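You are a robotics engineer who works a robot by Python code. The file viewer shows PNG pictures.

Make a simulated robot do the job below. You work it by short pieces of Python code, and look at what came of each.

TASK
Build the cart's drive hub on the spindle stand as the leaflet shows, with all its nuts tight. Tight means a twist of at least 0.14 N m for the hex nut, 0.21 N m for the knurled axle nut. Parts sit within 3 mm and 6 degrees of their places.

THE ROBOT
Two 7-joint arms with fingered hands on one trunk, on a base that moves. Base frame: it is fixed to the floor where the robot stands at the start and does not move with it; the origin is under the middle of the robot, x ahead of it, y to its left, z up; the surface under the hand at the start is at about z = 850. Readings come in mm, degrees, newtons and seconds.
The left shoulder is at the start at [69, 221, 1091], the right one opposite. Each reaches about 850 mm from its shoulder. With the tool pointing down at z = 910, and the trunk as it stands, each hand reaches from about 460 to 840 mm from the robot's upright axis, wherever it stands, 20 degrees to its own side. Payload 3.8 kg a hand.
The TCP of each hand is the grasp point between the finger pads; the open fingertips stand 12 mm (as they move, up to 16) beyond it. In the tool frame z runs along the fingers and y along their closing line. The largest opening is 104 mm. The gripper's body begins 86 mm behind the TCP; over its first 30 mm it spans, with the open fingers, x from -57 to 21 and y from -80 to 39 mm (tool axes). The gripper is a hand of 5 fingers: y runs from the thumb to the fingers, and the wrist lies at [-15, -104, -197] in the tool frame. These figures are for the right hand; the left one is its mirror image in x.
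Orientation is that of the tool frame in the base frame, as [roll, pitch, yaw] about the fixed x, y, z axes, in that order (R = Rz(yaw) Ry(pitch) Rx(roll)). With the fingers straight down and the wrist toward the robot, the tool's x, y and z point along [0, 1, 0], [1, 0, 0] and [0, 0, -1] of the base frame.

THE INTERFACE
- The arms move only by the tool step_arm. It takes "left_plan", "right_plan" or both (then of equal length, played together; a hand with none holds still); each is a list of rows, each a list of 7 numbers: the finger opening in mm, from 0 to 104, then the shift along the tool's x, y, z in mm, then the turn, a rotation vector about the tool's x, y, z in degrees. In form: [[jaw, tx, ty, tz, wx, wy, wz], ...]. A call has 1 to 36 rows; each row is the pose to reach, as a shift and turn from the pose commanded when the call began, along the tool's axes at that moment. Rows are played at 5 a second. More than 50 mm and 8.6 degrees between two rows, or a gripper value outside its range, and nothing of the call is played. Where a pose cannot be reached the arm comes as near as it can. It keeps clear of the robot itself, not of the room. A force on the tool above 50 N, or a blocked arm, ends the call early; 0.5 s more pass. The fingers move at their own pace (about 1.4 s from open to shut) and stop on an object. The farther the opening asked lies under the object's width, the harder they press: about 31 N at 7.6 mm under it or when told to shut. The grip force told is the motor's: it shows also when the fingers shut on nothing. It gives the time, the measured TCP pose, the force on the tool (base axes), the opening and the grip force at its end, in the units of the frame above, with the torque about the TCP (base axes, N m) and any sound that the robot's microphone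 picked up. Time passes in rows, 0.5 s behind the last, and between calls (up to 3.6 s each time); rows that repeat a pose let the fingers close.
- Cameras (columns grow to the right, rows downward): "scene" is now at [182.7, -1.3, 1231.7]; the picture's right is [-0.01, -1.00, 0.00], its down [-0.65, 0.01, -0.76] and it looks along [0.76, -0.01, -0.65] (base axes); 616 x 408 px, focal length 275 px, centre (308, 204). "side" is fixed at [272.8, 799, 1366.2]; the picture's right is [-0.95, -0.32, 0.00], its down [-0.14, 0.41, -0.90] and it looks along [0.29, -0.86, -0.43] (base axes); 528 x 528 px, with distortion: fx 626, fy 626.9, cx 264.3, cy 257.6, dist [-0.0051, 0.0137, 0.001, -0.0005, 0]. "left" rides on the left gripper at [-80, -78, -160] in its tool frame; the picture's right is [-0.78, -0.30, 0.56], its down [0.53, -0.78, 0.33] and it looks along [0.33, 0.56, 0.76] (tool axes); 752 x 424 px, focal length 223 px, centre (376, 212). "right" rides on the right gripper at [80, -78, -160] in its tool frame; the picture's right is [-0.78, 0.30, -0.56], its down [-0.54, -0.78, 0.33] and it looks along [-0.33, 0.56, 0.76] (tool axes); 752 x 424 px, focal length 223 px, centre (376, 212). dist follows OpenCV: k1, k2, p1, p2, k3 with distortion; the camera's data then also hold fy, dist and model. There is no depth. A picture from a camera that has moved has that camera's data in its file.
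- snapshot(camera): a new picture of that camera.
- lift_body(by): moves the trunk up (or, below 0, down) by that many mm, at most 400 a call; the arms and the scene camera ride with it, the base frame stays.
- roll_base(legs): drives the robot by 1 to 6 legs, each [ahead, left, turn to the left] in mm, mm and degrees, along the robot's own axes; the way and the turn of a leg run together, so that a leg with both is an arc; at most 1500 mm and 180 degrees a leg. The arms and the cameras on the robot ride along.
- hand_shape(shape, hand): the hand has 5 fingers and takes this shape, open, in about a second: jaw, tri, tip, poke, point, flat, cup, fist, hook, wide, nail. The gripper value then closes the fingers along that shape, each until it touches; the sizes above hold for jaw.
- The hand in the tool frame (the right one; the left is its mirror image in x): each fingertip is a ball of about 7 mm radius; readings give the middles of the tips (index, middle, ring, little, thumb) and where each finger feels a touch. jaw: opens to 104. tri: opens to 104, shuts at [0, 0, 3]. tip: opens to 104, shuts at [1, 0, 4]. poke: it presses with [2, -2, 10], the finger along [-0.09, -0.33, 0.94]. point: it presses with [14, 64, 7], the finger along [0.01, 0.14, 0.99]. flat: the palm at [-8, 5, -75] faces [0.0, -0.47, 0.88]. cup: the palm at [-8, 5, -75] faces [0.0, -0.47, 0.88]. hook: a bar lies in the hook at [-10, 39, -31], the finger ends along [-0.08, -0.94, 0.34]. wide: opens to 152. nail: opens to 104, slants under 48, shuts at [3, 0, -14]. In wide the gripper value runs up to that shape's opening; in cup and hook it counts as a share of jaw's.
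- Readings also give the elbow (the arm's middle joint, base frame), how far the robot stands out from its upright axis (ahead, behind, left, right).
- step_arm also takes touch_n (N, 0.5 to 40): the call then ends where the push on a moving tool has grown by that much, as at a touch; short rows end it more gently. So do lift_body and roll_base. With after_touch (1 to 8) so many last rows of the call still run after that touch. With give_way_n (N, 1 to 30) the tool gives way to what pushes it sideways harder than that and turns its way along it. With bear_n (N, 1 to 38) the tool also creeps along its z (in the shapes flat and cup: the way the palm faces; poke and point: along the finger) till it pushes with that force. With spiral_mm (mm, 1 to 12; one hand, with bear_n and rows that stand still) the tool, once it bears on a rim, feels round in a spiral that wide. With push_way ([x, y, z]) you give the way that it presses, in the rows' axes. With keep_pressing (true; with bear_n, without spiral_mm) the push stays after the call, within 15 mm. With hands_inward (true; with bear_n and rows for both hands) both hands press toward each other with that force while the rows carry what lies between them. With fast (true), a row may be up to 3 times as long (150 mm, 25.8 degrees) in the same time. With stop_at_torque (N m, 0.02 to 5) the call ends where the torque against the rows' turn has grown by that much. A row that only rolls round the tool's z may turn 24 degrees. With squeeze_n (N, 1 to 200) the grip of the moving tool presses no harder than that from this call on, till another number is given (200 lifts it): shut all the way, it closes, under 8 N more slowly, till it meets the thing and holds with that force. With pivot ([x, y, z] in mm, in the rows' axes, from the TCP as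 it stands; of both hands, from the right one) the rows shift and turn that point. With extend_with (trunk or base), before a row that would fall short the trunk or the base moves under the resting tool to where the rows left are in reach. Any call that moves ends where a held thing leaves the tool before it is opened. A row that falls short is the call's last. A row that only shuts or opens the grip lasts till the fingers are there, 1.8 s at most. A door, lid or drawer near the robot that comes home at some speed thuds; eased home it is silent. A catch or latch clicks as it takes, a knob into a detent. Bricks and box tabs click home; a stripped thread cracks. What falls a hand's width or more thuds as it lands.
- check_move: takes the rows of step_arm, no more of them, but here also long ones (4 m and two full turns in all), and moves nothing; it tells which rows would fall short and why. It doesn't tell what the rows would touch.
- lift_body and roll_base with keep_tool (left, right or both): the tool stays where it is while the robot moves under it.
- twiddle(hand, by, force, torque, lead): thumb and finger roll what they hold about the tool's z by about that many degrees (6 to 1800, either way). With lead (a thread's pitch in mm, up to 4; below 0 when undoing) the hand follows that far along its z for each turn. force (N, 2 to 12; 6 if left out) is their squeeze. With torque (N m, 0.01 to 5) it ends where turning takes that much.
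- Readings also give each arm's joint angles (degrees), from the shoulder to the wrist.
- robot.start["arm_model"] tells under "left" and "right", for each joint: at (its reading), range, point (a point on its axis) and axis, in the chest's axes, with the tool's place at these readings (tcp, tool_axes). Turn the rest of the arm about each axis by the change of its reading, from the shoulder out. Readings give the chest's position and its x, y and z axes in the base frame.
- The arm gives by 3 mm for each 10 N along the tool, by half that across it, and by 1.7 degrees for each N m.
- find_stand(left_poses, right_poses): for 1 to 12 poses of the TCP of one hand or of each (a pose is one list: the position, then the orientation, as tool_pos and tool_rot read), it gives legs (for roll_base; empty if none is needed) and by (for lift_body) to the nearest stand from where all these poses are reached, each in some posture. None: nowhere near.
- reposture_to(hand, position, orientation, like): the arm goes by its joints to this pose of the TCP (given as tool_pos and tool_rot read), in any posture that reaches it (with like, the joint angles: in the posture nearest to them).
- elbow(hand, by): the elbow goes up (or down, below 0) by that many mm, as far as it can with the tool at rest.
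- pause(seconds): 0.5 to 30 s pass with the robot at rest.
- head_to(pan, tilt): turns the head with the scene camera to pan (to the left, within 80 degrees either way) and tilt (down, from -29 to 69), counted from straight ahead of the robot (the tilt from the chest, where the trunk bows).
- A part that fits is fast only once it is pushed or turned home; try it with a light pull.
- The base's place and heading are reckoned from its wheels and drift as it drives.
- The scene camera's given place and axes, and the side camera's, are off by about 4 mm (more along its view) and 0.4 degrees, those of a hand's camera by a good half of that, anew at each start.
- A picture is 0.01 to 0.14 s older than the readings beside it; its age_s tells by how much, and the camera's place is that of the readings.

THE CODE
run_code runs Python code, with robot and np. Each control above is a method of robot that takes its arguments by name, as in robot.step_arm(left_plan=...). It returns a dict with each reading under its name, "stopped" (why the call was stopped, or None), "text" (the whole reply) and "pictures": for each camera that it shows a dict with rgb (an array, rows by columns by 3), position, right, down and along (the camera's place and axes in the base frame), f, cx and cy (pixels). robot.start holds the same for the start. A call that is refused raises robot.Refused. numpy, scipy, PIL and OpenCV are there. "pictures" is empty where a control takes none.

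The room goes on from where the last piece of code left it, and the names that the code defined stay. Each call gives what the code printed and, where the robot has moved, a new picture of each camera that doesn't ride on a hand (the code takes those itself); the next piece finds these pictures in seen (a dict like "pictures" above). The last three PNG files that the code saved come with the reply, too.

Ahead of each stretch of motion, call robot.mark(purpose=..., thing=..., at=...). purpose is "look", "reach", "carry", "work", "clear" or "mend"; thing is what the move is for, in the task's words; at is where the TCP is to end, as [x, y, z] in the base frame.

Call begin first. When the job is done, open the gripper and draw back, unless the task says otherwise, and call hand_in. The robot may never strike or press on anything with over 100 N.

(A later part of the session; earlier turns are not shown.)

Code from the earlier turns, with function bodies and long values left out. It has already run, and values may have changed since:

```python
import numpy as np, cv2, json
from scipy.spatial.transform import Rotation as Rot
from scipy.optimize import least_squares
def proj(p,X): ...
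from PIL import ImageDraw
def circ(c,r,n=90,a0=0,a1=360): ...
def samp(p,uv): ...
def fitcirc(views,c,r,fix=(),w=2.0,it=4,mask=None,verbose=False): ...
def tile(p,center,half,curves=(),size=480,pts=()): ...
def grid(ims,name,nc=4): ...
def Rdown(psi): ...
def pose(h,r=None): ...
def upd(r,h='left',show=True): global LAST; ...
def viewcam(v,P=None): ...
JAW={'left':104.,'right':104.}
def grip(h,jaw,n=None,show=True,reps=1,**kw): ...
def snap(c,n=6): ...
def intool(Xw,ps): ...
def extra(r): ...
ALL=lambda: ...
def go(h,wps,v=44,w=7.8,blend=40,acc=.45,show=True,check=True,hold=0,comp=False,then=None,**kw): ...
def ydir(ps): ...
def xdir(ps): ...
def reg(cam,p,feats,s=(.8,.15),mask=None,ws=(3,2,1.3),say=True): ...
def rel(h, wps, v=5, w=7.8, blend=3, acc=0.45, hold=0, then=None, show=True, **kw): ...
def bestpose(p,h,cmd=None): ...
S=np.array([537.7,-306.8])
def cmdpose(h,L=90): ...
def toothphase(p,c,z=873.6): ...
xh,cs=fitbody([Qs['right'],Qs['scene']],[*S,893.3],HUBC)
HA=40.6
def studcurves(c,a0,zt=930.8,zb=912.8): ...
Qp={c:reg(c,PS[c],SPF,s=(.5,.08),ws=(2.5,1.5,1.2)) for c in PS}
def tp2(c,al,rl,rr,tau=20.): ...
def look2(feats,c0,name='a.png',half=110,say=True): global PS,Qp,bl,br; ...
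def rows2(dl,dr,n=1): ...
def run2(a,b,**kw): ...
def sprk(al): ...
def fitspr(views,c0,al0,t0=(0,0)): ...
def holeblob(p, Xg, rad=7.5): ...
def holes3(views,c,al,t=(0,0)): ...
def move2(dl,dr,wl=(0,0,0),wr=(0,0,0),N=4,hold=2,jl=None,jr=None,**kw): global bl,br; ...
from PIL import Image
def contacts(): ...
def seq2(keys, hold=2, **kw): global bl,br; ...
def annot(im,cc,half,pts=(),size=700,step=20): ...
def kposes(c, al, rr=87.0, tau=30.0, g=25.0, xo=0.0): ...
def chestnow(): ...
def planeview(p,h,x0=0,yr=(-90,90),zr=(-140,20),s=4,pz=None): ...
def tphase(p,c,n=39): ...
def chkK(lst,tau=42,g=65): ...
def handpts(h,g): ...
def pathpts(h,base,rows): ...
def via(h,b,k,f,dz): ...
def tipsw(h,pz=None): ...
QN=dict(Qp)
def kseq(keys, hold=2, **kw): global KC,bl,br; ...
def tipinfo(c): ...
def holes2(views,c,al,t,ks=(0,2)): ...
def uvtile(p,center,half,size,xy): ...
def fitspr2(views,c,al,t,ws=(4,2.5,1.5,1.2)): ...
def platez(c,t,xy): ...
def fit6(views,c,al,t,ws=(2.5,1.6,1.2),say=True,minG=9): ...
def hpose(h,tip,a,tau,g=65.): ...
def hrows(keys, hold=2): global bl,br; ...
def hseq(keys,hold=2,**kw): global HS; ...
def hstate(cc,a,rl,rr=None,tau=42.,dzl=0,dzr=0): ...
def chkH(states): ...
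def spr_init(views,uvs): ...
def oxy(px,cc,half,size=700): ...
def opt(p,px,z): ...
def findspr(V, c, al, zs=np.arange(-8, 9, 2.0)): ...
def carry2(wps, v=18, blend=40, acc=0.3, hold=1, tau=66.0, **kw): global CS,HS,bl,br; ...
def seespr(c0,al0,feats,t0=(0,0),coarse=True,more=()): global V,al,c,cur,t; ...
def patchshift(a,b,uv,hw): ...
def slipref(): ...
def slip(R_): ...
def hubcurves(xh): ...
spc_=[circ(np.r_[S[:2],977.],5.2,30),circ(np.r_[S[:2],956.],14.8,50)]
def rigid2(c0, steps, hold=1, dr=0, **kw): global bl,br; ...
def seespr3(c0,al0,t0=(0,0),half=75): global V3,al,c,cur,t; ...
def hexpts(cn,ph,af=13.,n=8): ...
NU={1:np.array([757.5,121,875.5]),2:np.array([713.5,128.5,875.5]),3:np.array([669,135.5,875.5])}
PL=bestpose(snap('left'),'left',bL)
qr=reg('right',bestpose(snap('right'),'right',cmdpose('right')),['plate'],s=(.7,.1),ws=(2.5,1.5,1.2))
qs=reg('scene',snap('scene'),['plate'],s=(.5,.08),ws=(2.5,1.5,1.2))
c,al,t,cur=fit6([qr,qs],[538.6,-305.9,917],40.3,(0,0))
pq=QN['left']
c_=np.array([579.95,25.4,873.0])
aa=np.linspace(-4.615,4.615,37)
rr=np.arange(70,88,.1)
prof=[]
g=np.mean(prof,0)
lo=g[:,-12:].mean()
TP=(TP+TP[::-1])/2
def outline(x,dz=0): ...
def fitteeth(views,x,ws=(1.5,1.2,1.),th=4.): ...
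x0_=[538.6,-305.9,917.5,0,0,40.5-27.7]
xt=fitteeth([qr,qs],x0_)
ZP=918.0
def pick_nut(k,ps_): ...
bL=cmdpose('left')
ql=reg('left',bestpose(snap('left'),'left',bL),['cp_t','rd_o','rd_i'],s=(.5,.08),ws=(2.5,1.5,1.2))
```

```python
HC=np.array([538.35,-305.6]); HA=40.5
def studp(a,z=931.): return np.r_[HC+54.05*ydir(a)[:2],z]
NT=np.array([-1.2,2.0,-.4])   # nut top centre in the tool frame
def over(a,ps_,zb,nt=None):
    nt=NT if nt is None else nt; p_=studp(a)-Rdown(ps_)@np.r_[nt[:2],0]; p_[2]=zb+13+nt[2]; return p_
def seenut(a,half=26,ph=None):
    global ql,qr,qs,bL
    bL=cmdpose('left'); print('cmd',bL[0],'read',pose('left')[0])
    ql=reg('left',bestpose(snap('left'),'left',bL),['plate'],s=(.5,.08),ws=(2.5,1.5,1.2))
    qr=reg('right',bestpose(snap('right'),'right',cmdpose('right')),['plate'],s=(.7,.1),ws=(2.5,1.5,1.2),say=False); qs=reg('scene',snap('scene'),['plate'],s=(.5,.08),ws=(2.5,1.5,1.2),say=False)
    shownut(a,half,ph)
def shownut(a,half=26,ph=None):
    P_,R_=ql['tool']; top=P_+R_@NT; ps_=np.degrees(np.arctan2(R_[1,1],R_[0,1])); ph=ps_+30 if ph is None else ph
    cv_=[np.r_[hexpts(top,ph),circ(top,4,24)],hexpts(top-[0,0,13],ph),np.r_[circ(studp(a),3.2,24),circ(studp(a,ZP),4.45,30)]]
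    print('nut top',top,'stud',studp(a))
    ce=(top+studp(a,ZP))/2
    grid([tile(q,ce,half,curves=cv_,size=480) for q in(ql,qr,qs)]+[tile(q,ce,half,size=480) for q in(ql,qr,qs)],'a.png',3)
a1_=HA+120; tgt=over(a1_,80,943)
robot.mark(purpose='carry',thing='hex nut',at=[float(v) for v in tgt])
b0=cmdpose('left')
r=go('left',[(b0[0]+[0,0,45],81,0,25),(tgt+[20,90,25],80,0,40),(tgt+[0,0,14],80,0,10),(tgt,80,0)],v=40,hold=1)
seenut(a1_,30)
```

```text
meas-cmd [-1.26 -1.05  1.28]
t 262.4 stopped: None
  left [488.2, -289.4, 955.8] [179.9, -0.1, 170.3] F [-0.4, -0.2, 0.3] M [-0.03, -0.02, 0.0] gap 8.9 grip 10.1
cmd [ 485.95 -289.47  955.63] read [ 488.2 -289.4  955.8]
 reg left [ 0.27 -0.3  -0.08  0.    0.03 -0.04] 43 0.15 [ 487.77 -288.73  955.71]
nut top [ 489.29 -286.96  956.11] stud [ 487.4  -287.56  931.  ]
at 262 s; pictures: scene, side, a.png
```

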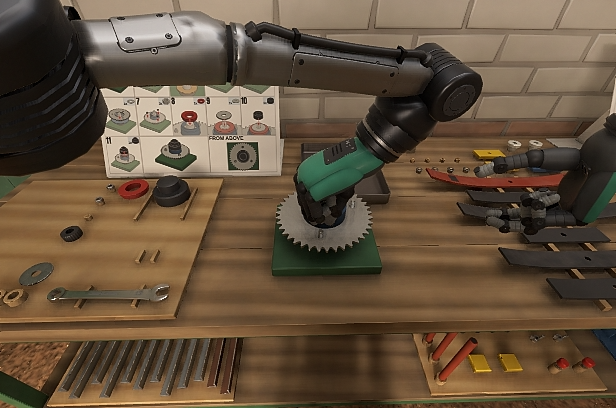

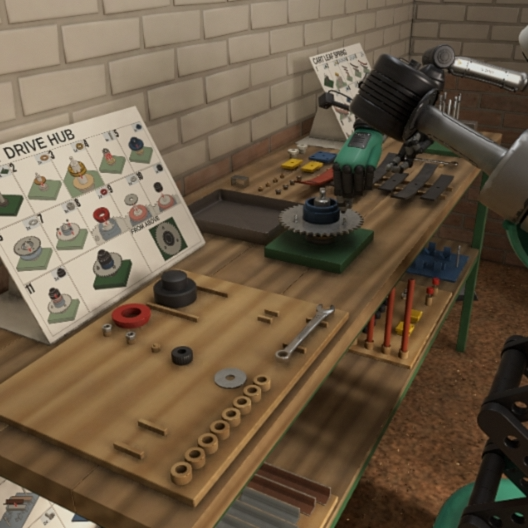

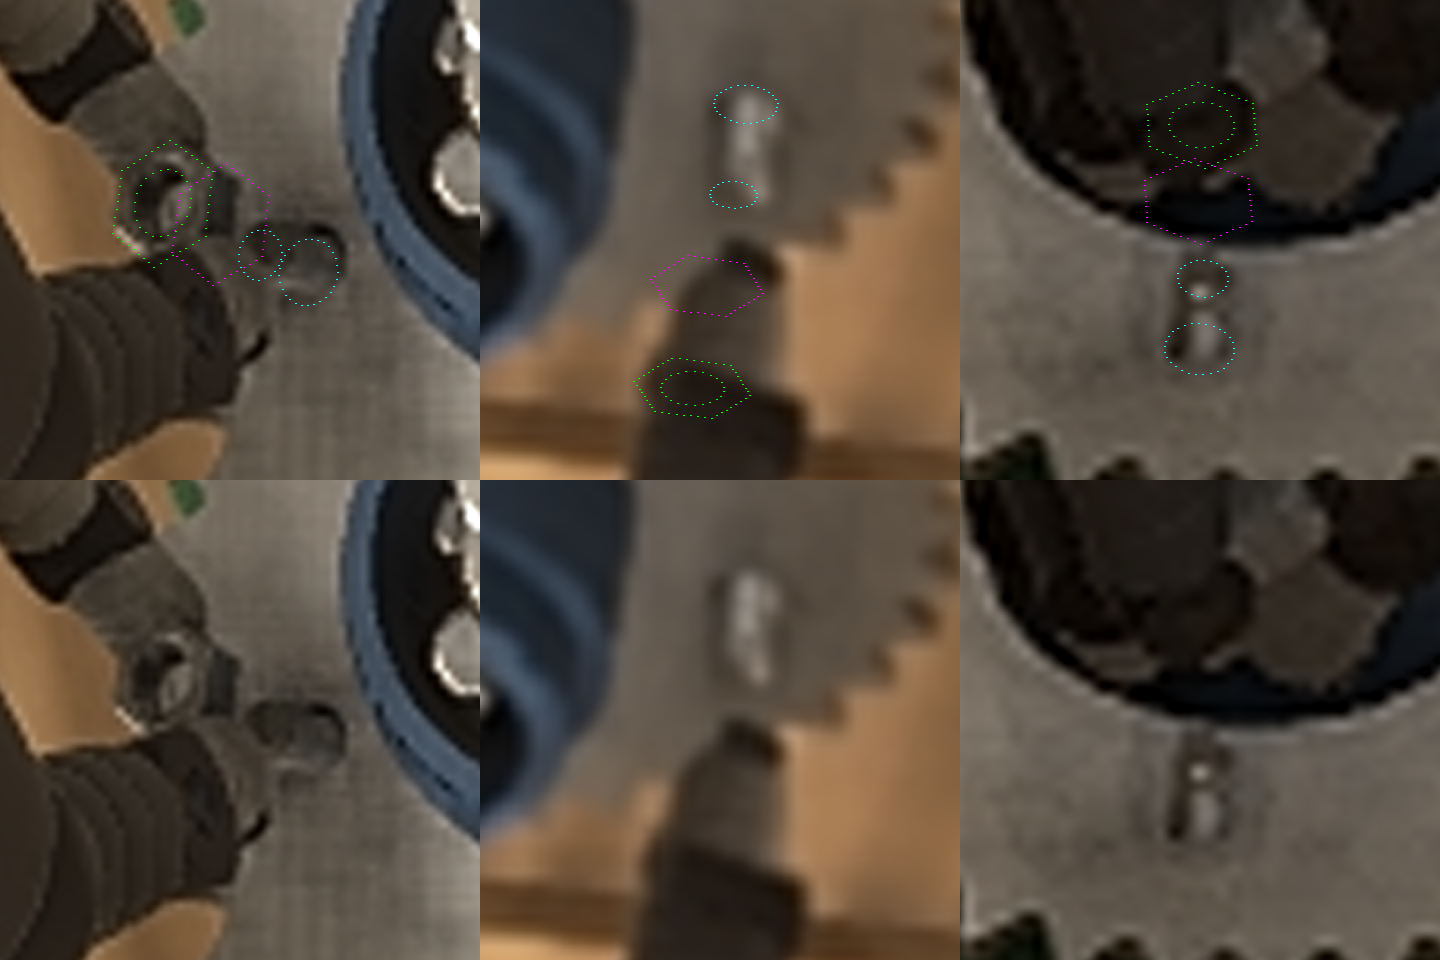

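```python
def enh(im,lo=1,hi=99.5,gam=.8):
    a=np.asarray(im).astype(float); l,h_=np.percentile(a,lo),np.percentile(a,hi); return Image.fromarray((np.clip((a-l)/(h_-l),0,1)**gam*255).astype(np.uint8))
def tile2(p,center,half,curves=(),size=700,gam=.8):
    im=enh(tile(p,center,half,size=size),gam=gam); u_=proj(p,center); d=(np.array(center)-p['position'])@p['along']; h=half*p['f']/d*np.sqrt(np.linalg.norm(np.array(center)-p['position'])/d); s=size/(2*h)
    dr=ImageDraw.Draw(im); cols=['#00ff00','#ff00ff','#00ffff','#ffff00','#ff4000','#ffffff']
    for i,cv_ in enumerate(curves):
        for x_,y_ in (proj(p,cv_)-u_+h)*s: dr.rectangle((x_-.5,y_-.5,x_+.5,y_+.5),fill=cols[i%6])
    return im
ql=reg('left',bestpose(snap('left',20),'left',bL),['plate'],s=(.5,.08),ws=(2.5,1.5,1.2))
xl=fitteeth([ql],[538.3,-305.4,918,0,0,12.8]); 
P_,R_=ql['tool']; top=P_+R_@NT
cv_=[np.r_[hexpts(top,110),circ(top,4,24)],hexpts(top-[0,0,6.5],110),np.r_[circ(studp(a1_),3.2,24),circ(studp(a1_,ZP),4.45,30)]]
ce=(top+studp(a1_,ZP))/2
grid([tile2(ql,ce,22,cv_),tile2(ql,ce,22)],'a.png',2)
sv=viewcam(dict(name='x',cam='side',p=snap('side',12),old=True))
grid([tile2(ql,np.r_[HC,930],95,[outline(xl)[::3],np.concatenate(spc_),np.concatenate(hubcurves(xh))]),tile2(sv,NU[3]-[-20,0,7],50,[circ(NU[2],7,20),circ(NU[2]-[0,0,6.5],7,20),circ(NU[3]-[0,0,6.5],4,20)])],'b.png',2)
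```

```text
reg left [ 0.23 -0.29 -0.12  0.01  0.03 -0.03] 39 0.17 [ 487.75 -288.72  955.77]
teeth [ 540.   -304.62  916.75   -0.31   -0.12   12.61] 870 0.19
at 262 s; pictures: a.png, b.png
```

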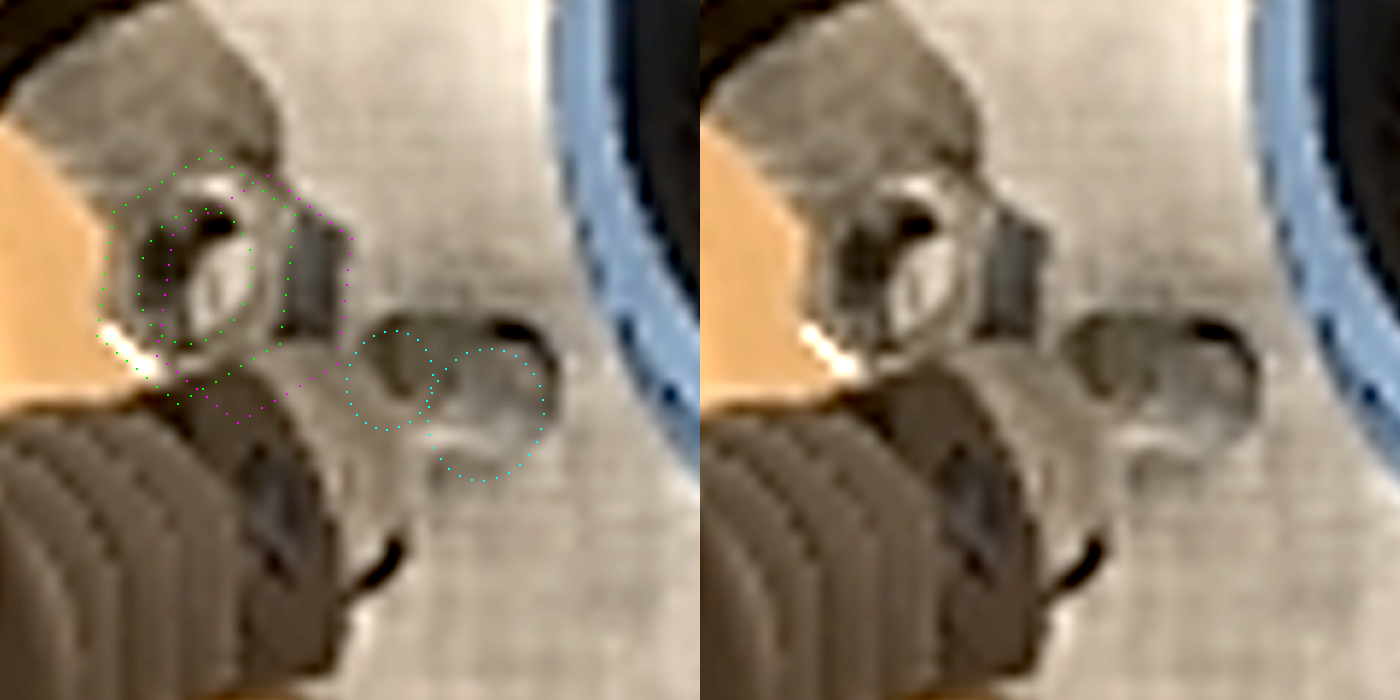

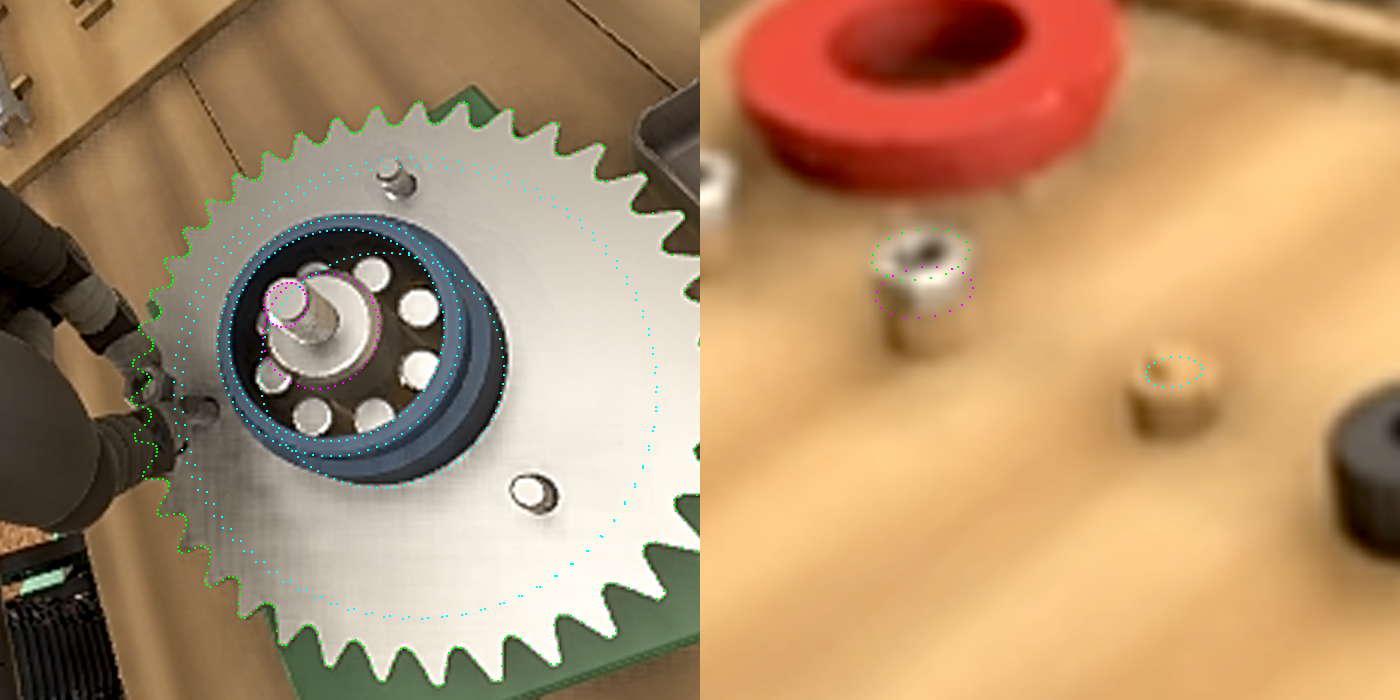

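```python
def hubpose(q,a0,ks=(0,2),zt=931.,say=True):
    n_=fitcirc([q],np.r_[HC,950.3],27.8,fix=(2,3),w=2.5)[:2]
    st_=[fitcirc([q],studp(a0+120*k,zt),3.2,fix=(2,),w=2.5) for k in ks]
    if say:
        print('neck',n_)
        for k,s_ in zip(ks,st_): d=s_[:2]-n_; print(' stud',k,s_,'r %.2f ang %.2f'%(np.linalg.norm(d),(np.degrees(np.arctan2(d[1],d[0]))-120*k-a0+180)%360-180+a0))
    return n_,st_
n_,st_=hubpose(ql,HA)
sp_=fitcirc([ql],np.r_[S[:2],977],5.2,fix=(2,),w=2.5); print('spindle top',sp_)
nt_=fitcirc([ql],top,4.0,fix=(2,),w=1.5); print('nut',nt_,R_.T@(nt_[:3]-P_))
grid([tile2(ql,studp(HA+120*k,925),12,[circ(s_[:3],s_[3],30),circ(np.r_[s_[:2],ZP],4.0,30)],450) for k,s_ in zip((0,2),st_)]+[tile2(ql,top,12,[circ(nt_[:3],nt_[3],30),hexpts(nt_[:3],110),hexpts(nt_[:3]-[0,0,6.5],110)],450)],'a.png',3)
```

```text
neck [ 539.41 -305.42]
 stud 0 [ 580.72 -269.95  931.      2.99] r 54.45 ang 40.65
 stud 2 [ 549.06 -358.35  931.      2.97] r 53.80 ang 40.33
spindle top [ 538.56 -305.74  977.      4.99]
nut [ 489.42 -286.33  956.17    4.22] [-1.24  2.64 -0.4 ]
at 262 s; pictures: a.png
```

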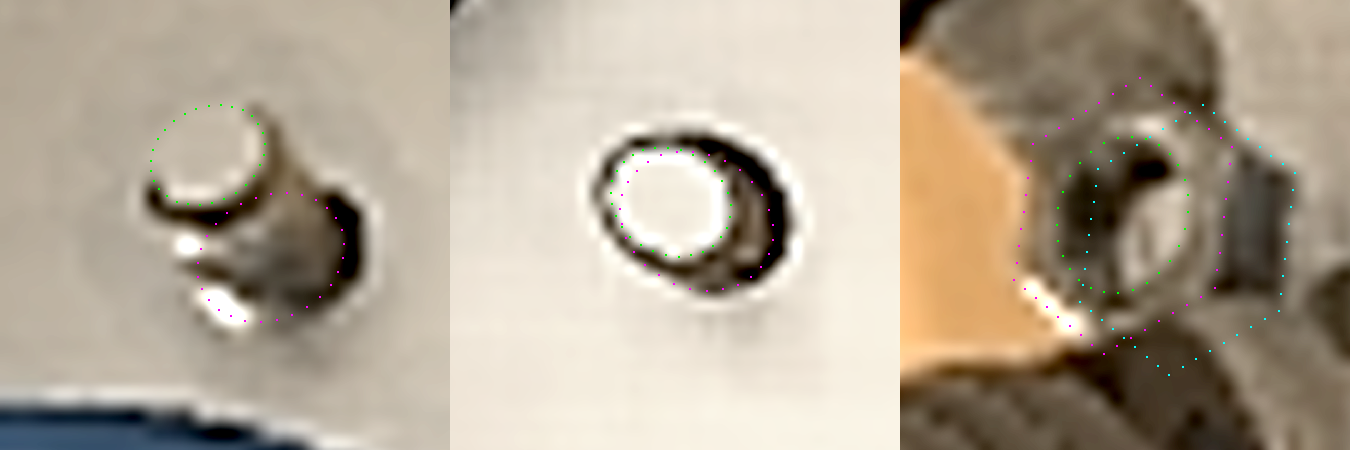

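```python
NT=np.array([-1.15,2.6,-.4]); NH=6.5
def third(st_):
    a,b=st_[0][:2],st_[1][:2]; d=(b-a); m=(a+b)/2; pp=np.array([d[1],-d[0]]); return m+pp*np.sqrt(3)/2
def nutvsstud(a,ks=(1,2),half=14):
    global ql,bL
    bL=cmdpose('left'); ql=reg('left',bestpose(snap('left',14),'left',bL),['plate'],s=(.5,.08),ws=(2.5,1.5,1.2),say=False)
    P_,R_=ql['tool']; n_,st_=hubpose(ql,a,ks)
    s3=third(st_[::-1]); s3b=3*n_-st_[0][:2]-st_[1][:2]; s4=n_+54.1*ydir(np.mean([(np.degrees(np.arctan2(*(s_[:2]-n_)[::-1]))-120*k-a+180)%360-180+a for k,s_ in zip(ks,st_)]))[:2]
    top=P_+R_@NT; nt_=fitcirc([ql],top,4.2,fix=(2,3),w=1.5); ps_=np.degrees(np.arctan2(R_[1,1],R_[0,1]))
    sm=(s3+s4)/2
    print('cmd',bL[0],'read',pose('left')[0],'cam',P_,'\nstud',s3,s4,'nut',top,'fit',nt_[:2],R_.T@(nt_[:3]-P_),'\nneeded shift',sm-top[:2],'(fit:',sm-nt_[:2],')')
    cv_=[np.r_[hexpts(top,ps_+30),circ(top,4.2,24)],hexpts(top-[0,0,NH],ps_+30),np.r_[circ(np.r_[sm,931],3.0,24),circ(np.r_[sm,ZP],4.45,30)]]; ce=(top+np.r_[sm,ZP])/2
    grid([tile2(ql,ce,half,cv_,600),tile2(ql,ce,half,(),600)],'a.png',2); return sm-(top[:2]+nt_[:2])/2
tg_=np.r_[486.0,-289.55,931+2+NH+NT[2]]
robot.mark(purpose='carry',thing='hex nut',at=[float(v) for v in tg_])
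r=go('left',[(tg_,80,0)],v=5,hold=1,touch_n=2)
d_=nutvsstud(a1_,half=16)
```

```text
meas-cmd [2.25 0.07 0.17]
t 264.0 stopped: None
  left [487.0, -290.1, 939.5] [179.9, -0.1, 170.2] F [-0.3, 0.0, 0.5] M [0.01, -0.01, -0.01] gap 8.9 grip 10.0
neck [ 537.92 -305.2 ]
 stud 1 [ 547.42 -358.13  931.      2.96] r 53.78 ang 160.18
 stud 2 [ 579.19 -269.67  931.      2.96] r 54.46 ang 160.72
cmd [ 486.14 -289.62  939.07] read [ 487.  -290.1  939.5] cam [ 486.18 -289.71  939.79] 
stud [ 486.7  -286.39] [ 486.93 -287.1 ] nut [ 487.75 -287.34  940.2 ] fit [ 487.48 -287.76] [-0.95  2.14 -0.4 ] 
needed shift [-0.94  0.6 ] (fit: [-0.66  1.01] )
at 264 s; pictures: scene, side, a.png
```

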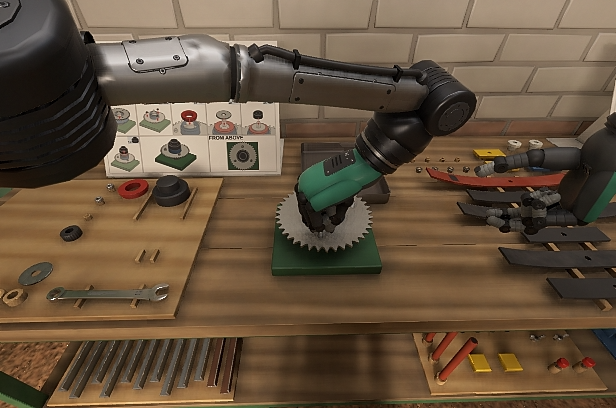

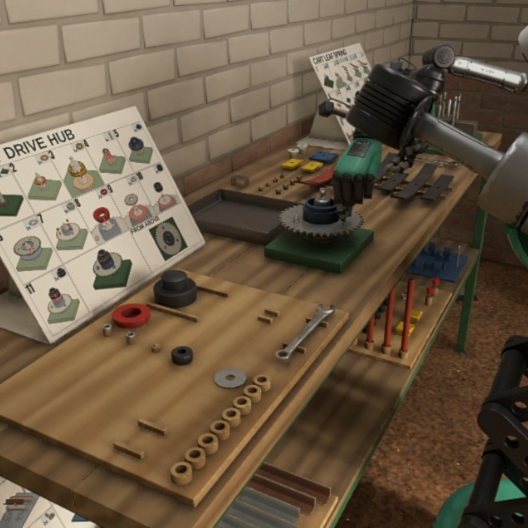

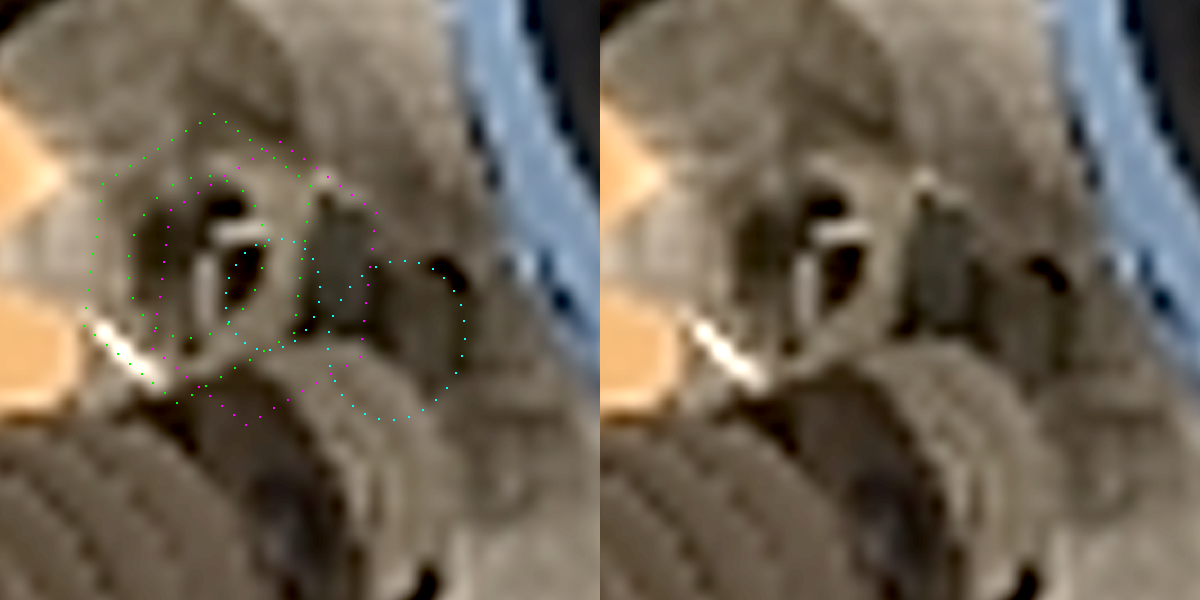

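```python
robot.mark(purpose='work',thing='hex nut',at=[float(v) for v in bL[0]+[-.8,.7,-4]])
r=rel('left',[([-.8,.7,-.8],0,0),([-.8,.7,-9],0,0)],v=1.3,blend=.5,touch_n=2.5,hold=1)
print(r['left_touch'],r['left_fingertips'][0],r['left_fingertips'][4])
d_=nutvsstud(a1_,half=16)
```

```text
t 266.4 stopped: None
  left [484.9, -288.6, 930.2] [179.9, -0.1, 170.2] F [0.6, -0.7, 0.4] M [0.01, -0.01, -0.02] gap 8.5 grip 9.7
[[-1.3, 8.2, 4.2], None, None, None, [-0.6, -5.5, 3.8]] [-1.2, 11.9, 4.1] [0.0, -10.2, 2.5]
neck [ 539.21 -305.28]
 stud 1 [ 548.56 -357.95  931.      3.3 ] r 53.50 ang 160.06
 stud 2 [ 580.58 -269.43  931.      2.88] r 54.74 ang 160.92
cmd [ 485.44 -288.83  930.07] read [ 484.9 -288.6  930.2] cam [ 485.73 -288.53  930.26] 
stud [ 487.9  -285.96] [ 488.22 -287.21] nut [ 487.3  -286.17  930.66] fit [ 487.48 -286.09] [-1.31  2.71 -0.4 ] 
needed shift [ 0.75 -0.42] (fit: [ 0.58 -0.5 ] )
at 266 s; pictures: scene, side, a.png
```

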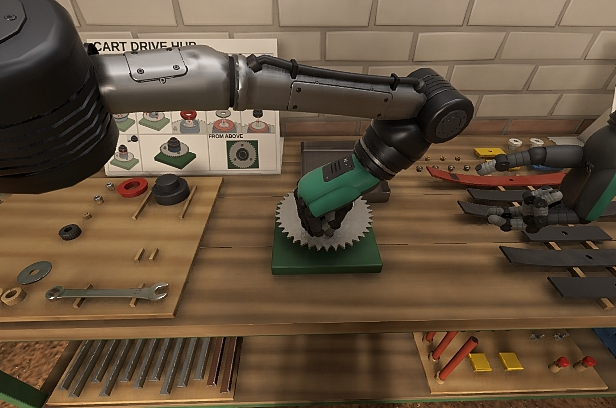

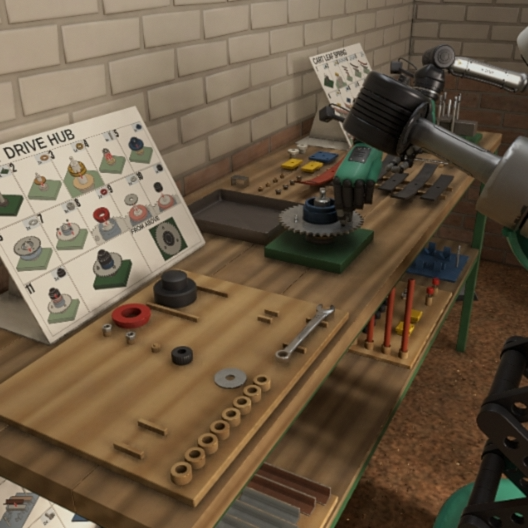

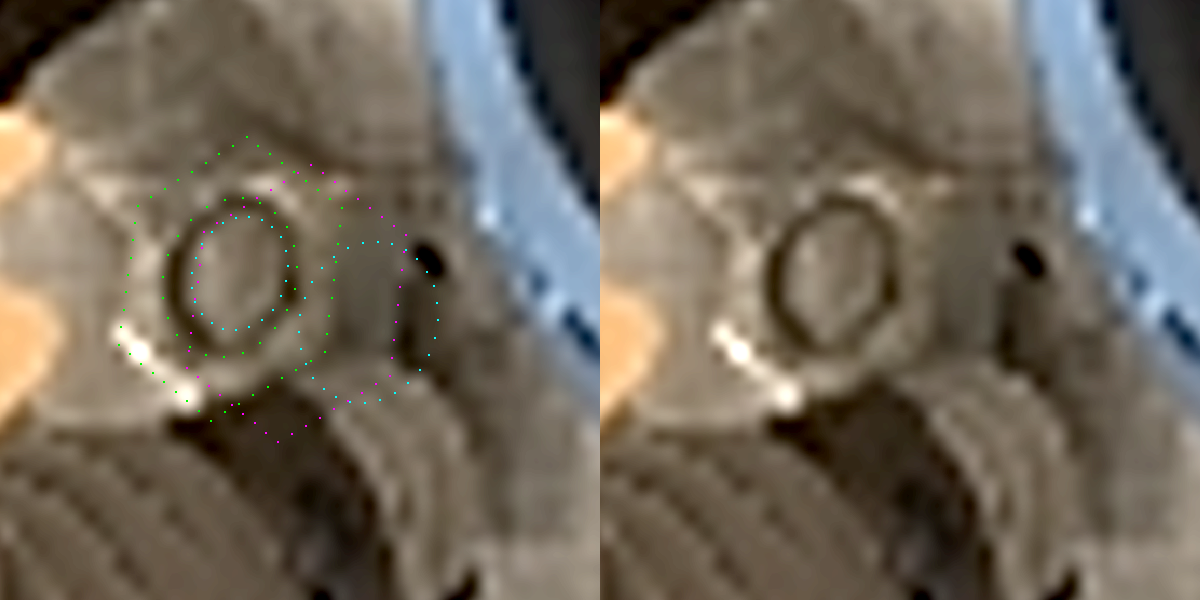

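```python
robot.mark(purpose='work',thing='hex nut',at=[float(v) for v in bL[0]+[.3,-.2,-2]])
r=rel('left',[([.3,-.2,-4.5],0,0)],v=.8,touch_n=2.,hold=1)
print(r['left_touch'],r['left_fingertips'][0],r['left_fingertips'][4], r.get('left_mean force'))
d_=nutvsstud(a1_,half=16)
```

```text
t 267.8 stopped: stopped in row 4 (left hand): the force on the tool changed by as much as was asked; the commanded pose now lies on the row's line, as far along as the tool got
  left [484.9, -288.5, 930.2] [179.9, -0.1, 170.2] F [-0.2, 1.7, 1.8] M [0.06, 0.03, -0.01] gap 7.6 grip 10.1
  >> stopped in row 4 (left hand): the force on the tool changed by as much as was asked; the commanded pose now lies on the row's line, as far along as the tool got
[[-1.7, 8.5, 4.7], None, None, None, [-1.3, -5.6, 2.3]] [-2.4, 11.4, 3.4] [-0.2, -11.0, 3.2] None
neck [ 539.24 -305.24]
 stud 1 [ 548.95 -358.32  931.      3.  ] r 53.95 ang 160.36
 stud 2 [ 580.57 -269.46  931.      2.91] r 54.67 ang 160.89
cmd [ 485.09 -288.53  930.16] read [ 484.9 -288.5  930.2] cam [ 485.77 -288.51  930.33] 
stud [ 487.8 -286.5] [ 488.21 -287.3 ] nut [ 487.34 -286.15  930.74] fit [ 488.18 -286.85] [-2.1   2.05 -0.4 ] 
needed shift [ 0.66 -0.75] (fit: [-0.18 -0.04] )
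at 268 s; pictures: scene, side, a.png
```

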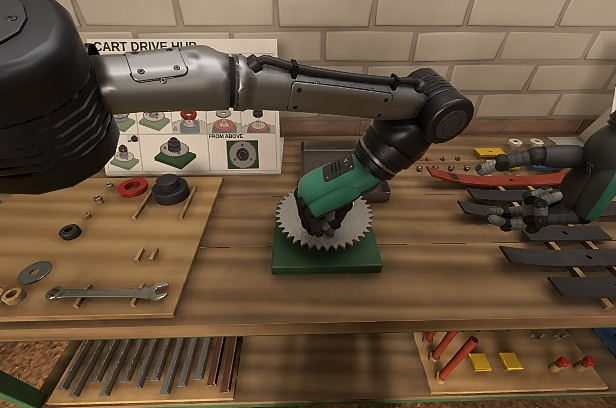

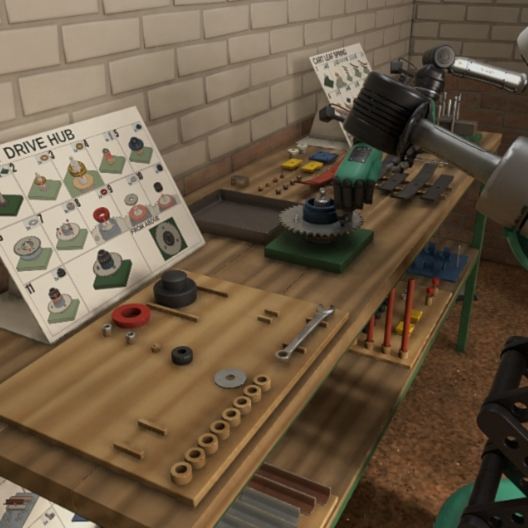

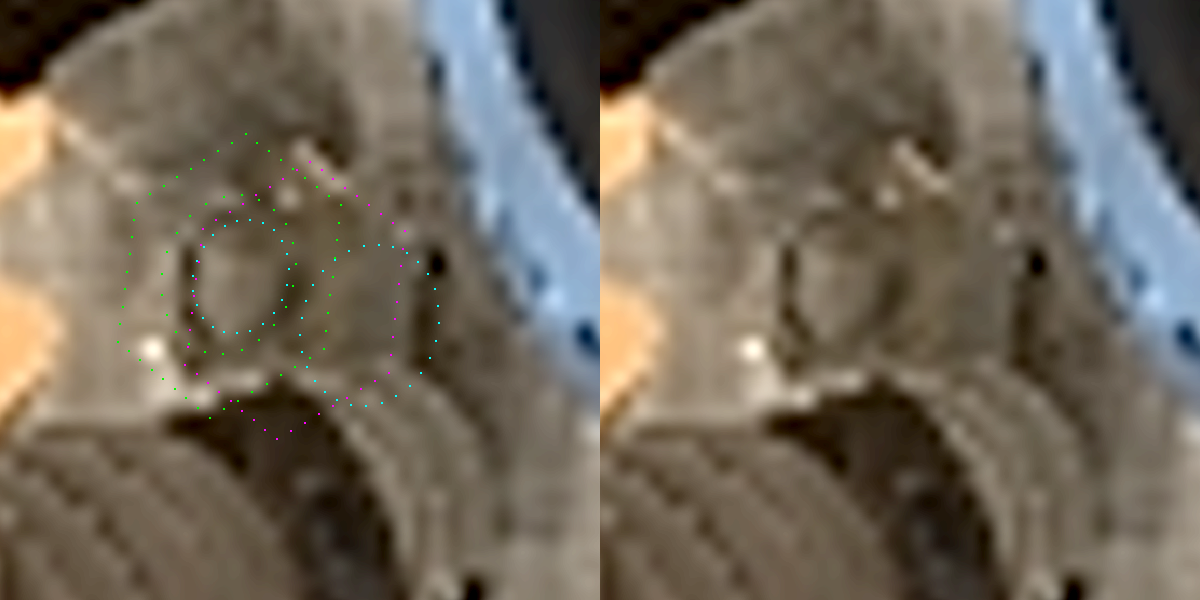

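```python
def tw(by,force=6,torque=None,lead=None):
    kw=dict(hand='left',by=by,force=force)
    if torque: kw['torque']=torque
    if lead: kw['lead']=lead
    r=robot.twiddle(**kw); upd(r,'left'); extra(r); JAW['left']=float(r['left_finger_gap'])
    print(r['left_fingertips'][0],r['left_fingertips'][4],r.get('left_touch'),r['left_joint angles']); return r
robot.mark(purpose='work',thing='hex nut',at=[float(v) for v in bL[0]])
r=tw(360,6,0.2,0.4)
print(r['text'])
d_=nutvsstud(a1_,half=18)
```

```text
t 286.3 stopped: None
  left [485.1, -289.1, 930.1] [179.9, -0.1, 170.2] F [-0.4, 0.3, 0.4] M [0.01, -0.04, -0.01] gap 16.4 grip 0.1
  >> fingers rolled: 359.0
  >> strokes: 9
[-2.4, 14.9, 4.1] [-1.2, -15.1, 2.6] [[-6.5, 16.5, 12.0], None, None, None, None] [121.1, -4.0, -105.8, 75.5, 103.4, -115.0, 163.7]
time_s: 286.3
left_tool_pos: [485.1, -289.1, 930.1]
left_tool_rot: [179.9, -0.1, 170.2]
left_force: [-0.4, 0.3, 0.4]
left_moment: [0.01, -0.04, -0.01]
left_finger_gap: 16.4
left_grasp_force: 0.1
left_shape: tip
left_fingertips: [[-2.4, 14.9, 4.1], [8.5, -2.8, -50.7], [25.0, -6.8, -59.4], [36.4, -6.4, -65.0], [-1.2, -15.1, 2.6]]
left_touch: [[-6.5, 16.5, 12.0], -, -, -, -]
left_joint angles: [121.1, -4.0, -105.8, 75.5, 103.4, -115.0, 163.7]
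left_elbow: [394.6, -69.1, 1176.4]
right_tool_pos: [449.1, -519.8, 996.6]
right_tool_rot: [-120.1, 0.2, -32.8]
right_force: [-0.2, 0.1, -0.1]
right_moment: [0.01, -0.03, 0.0]
right_finger_gap: 65.0
right_grasp_force: 0.0
right_shape: tri
right_fingertips: [[8.0, 40.2, 4.1], [-8.8, 40.1, 4.4], [-24.7, -7.1, -55.7], [-36.0, -8.1, -61.3], [-0.1, -39.4, 3.5]]
right_joint angles: [95.3, 82.9, -66.8, 114.1, -70.6, 86.6, -33.9]
right_elbow: [66.3, -703.4, 1097.8]
trunk travel left (down, up): [-174.0, 282.0]
robot x, y, heading: [25.8, -176.5, -10.0]
stands out: [503.0, 358.0, 355.0, 575.0]
chest position: [56.8, -183.8, 1098.8]
chest axes: [[0.963, -0.1724, -0.2071], [0.1762, 0.9843, 0.0002], [0.2038, -0.0367, 0.9783]]
head pan, tilt: [-0.9, 28.6]
fingers rolled: 359.0
strokes: 9
neck [ 539.34 -305.75]
 stud 1 [ 549.23 -358.51  931.      2.99] r 53.67 ang 160.63
 stud 2 [ 580.61 -269.91  931.      2.84] r 54.66 ang 160.98
cmd [ 485.25 -288.62  929.77] read [ 485.1 -289.1  930.1] cam [ 486.1  -289.27  929.84] 
stud [ 488.19 -287.04] [ 488.25 -287.96] nut [ 487.68 -286.9   930.24] fit [ 488.33 -287.82] [-1.95  1.81 -0.4 ] 
needed shift [ 0.54 -0.6 ] (fit: [-0.12  0.32] )
at 286 s; pictures: scene, side, a.png
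```

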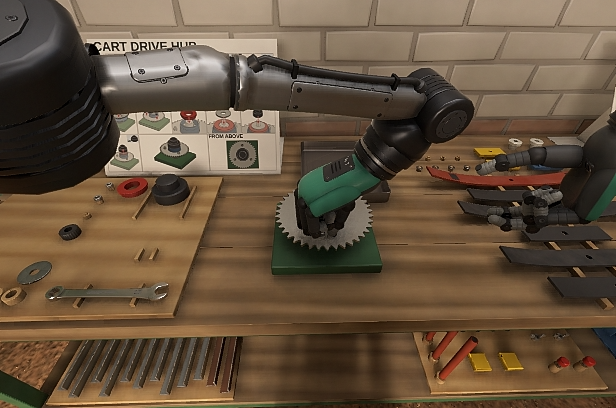

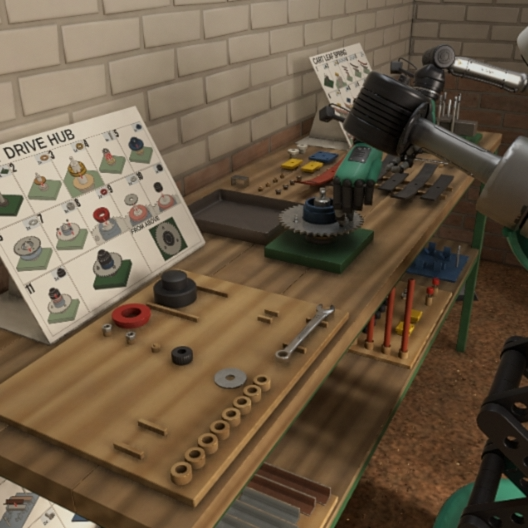

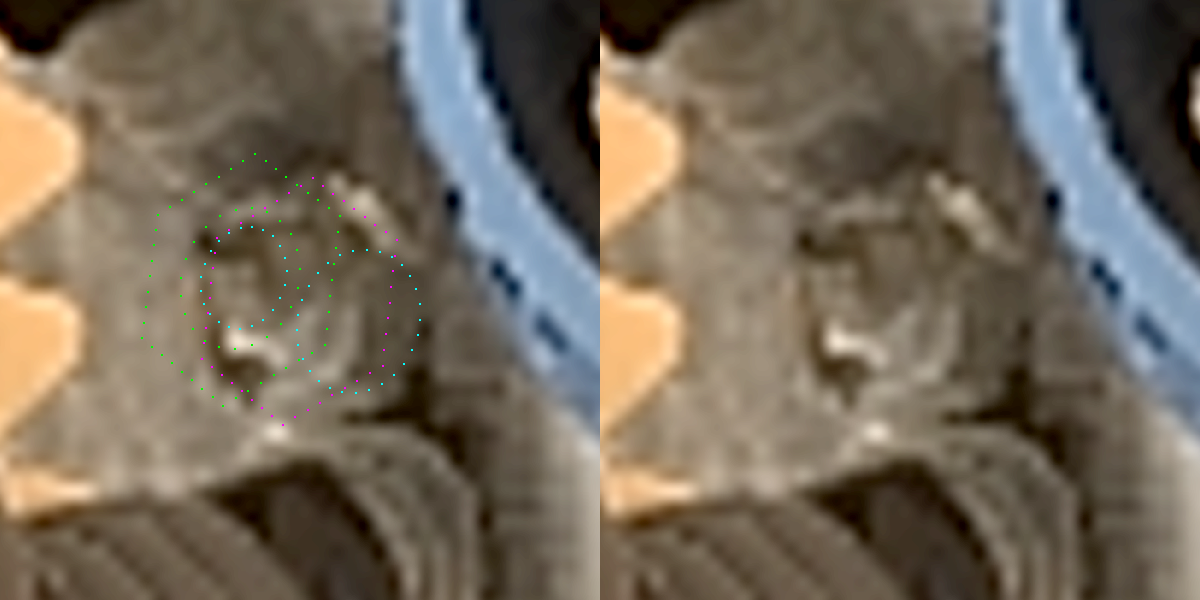

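```python
robot.mark(purpose='work',thing='hex nut',at=[float(v) for v in bL[0]])
r=tw(900,8,0.2,0.05)
d_=nutvsstud(a1_,half=18)
```

```text
t 316.5 stopped: None
  left [486.9, -288.5, 929.6] [179.9, 0.0, 170.2] F [-1.0, -0.6, 1.5] M [-0.03, 0.0, 0.01] gap 15.0 grip 0.1
  >> fingers rolled: 907.0
  >> strokes: 14
[-6.3, 15.3, 3.7] [5.7, -13.7, 3.3] [None, None, None, None, [3.0, -15.6, 11.0]] [121.1, -4.0, -105.8, 75.5, 103.4, -115.0, 163.7]
neck [ 540.11 -306.36]
 stud 1 [ 547.46 -358.97  931.      2.56] r 53.12 ang 157.95
 stud 2 [ 579.23 -268.39  931.      2.9 ] r 54.51 ang 164.15
cmd [ 485.07 -288.54  929.66] read [ 486.9 -288.5  929.6] cam [ 485.99 -289.34  929.85] 
stud [ 484.9  -286.17] [ 488.95 -288.79] nut [ 487.57 -286.97  930.25] fit [ 486.75 -288.22] [-0.55  1.22 -0.4 ] 
needed shift [-0.64 -0.51] (fit: [0.18 0.74] )
at 316 s; pictures: scene, side, a.png
```

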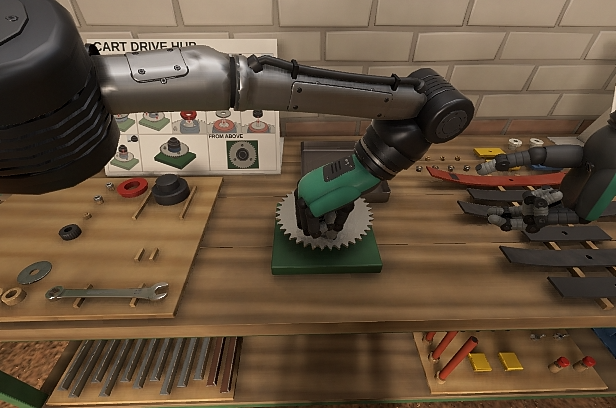

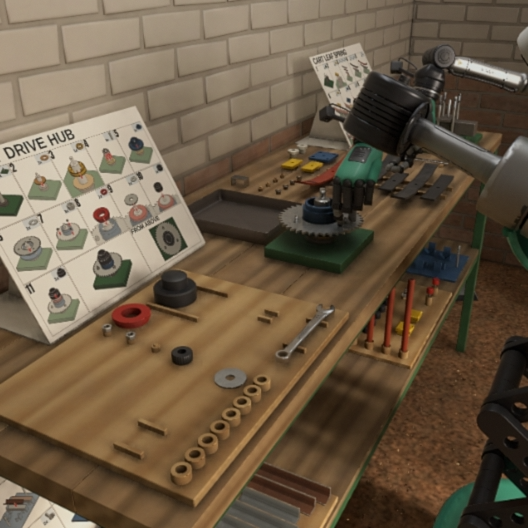

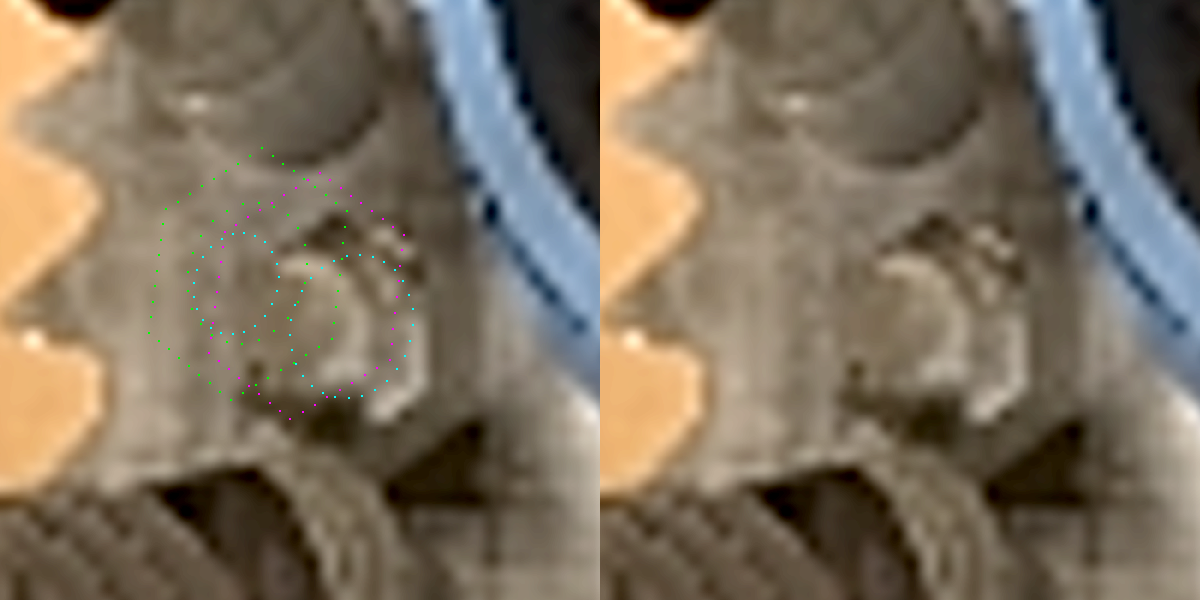

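```python
def hubnow(a0,cams=('left','right','scene'),say=True):
    global ql,qr,qs,bL
    bL=cmdpose('left')
    ql=reg('left',bestpose(snap('left',12),'left',bL),['plate'],s=(.5,.08),ws=(2.5,1.5,1.2),say=False)
    qr=reg('right',bestpose(snap('right',12),'right',cmdpose('right')),['plate'],s=(.7,.1),ws=(2.5,1.5,1.2),say=False); qs=reg('scene',snap('scene',12),['plate'],s=(.5,.08),ws=(2.5,1.5,1.2),say=False)
    ph=tphase(ql,np.r_[HC,ZP])[0]; p_=360/39; a=a0+((ph+27.7-a0+p_/2)%p_-p_/2)
    x=fitteeth([ql,qr,qs],[*HC,ZP,0,0,a-27.7]); return x[5]+27.7,x
def shownut2(a,zt,ph,half=16,size=480,cams=None,cen=None):
    s_=studp(a); 
    if cen is not None: s_[:2]=cen+54.1*ydir(a)[:2]
    top=np.r_[s_[:2],zt]
    cv_=[hexpts(top,ph),hexpts(top-[0,0,NH],ph),circ(s_,3.0,24)]
    qq=cams or (ql,qr,qs)
    grid([tile2(q,top,half,cv_,size) for q in qq]+[tile2(q,top,half,(),size) for q in qq],'a.png',len(qq))
an,xt=hubnow(163); print(an)
shownut2(an,924.5,0,cen=xt[:2])
```

```text
teeth [ 539.93 -305.81  917.84    0.42    0.25  136.65] 1061 0.25
164.34668757448426
at 316 s; pictures: scene, side, a.png
```

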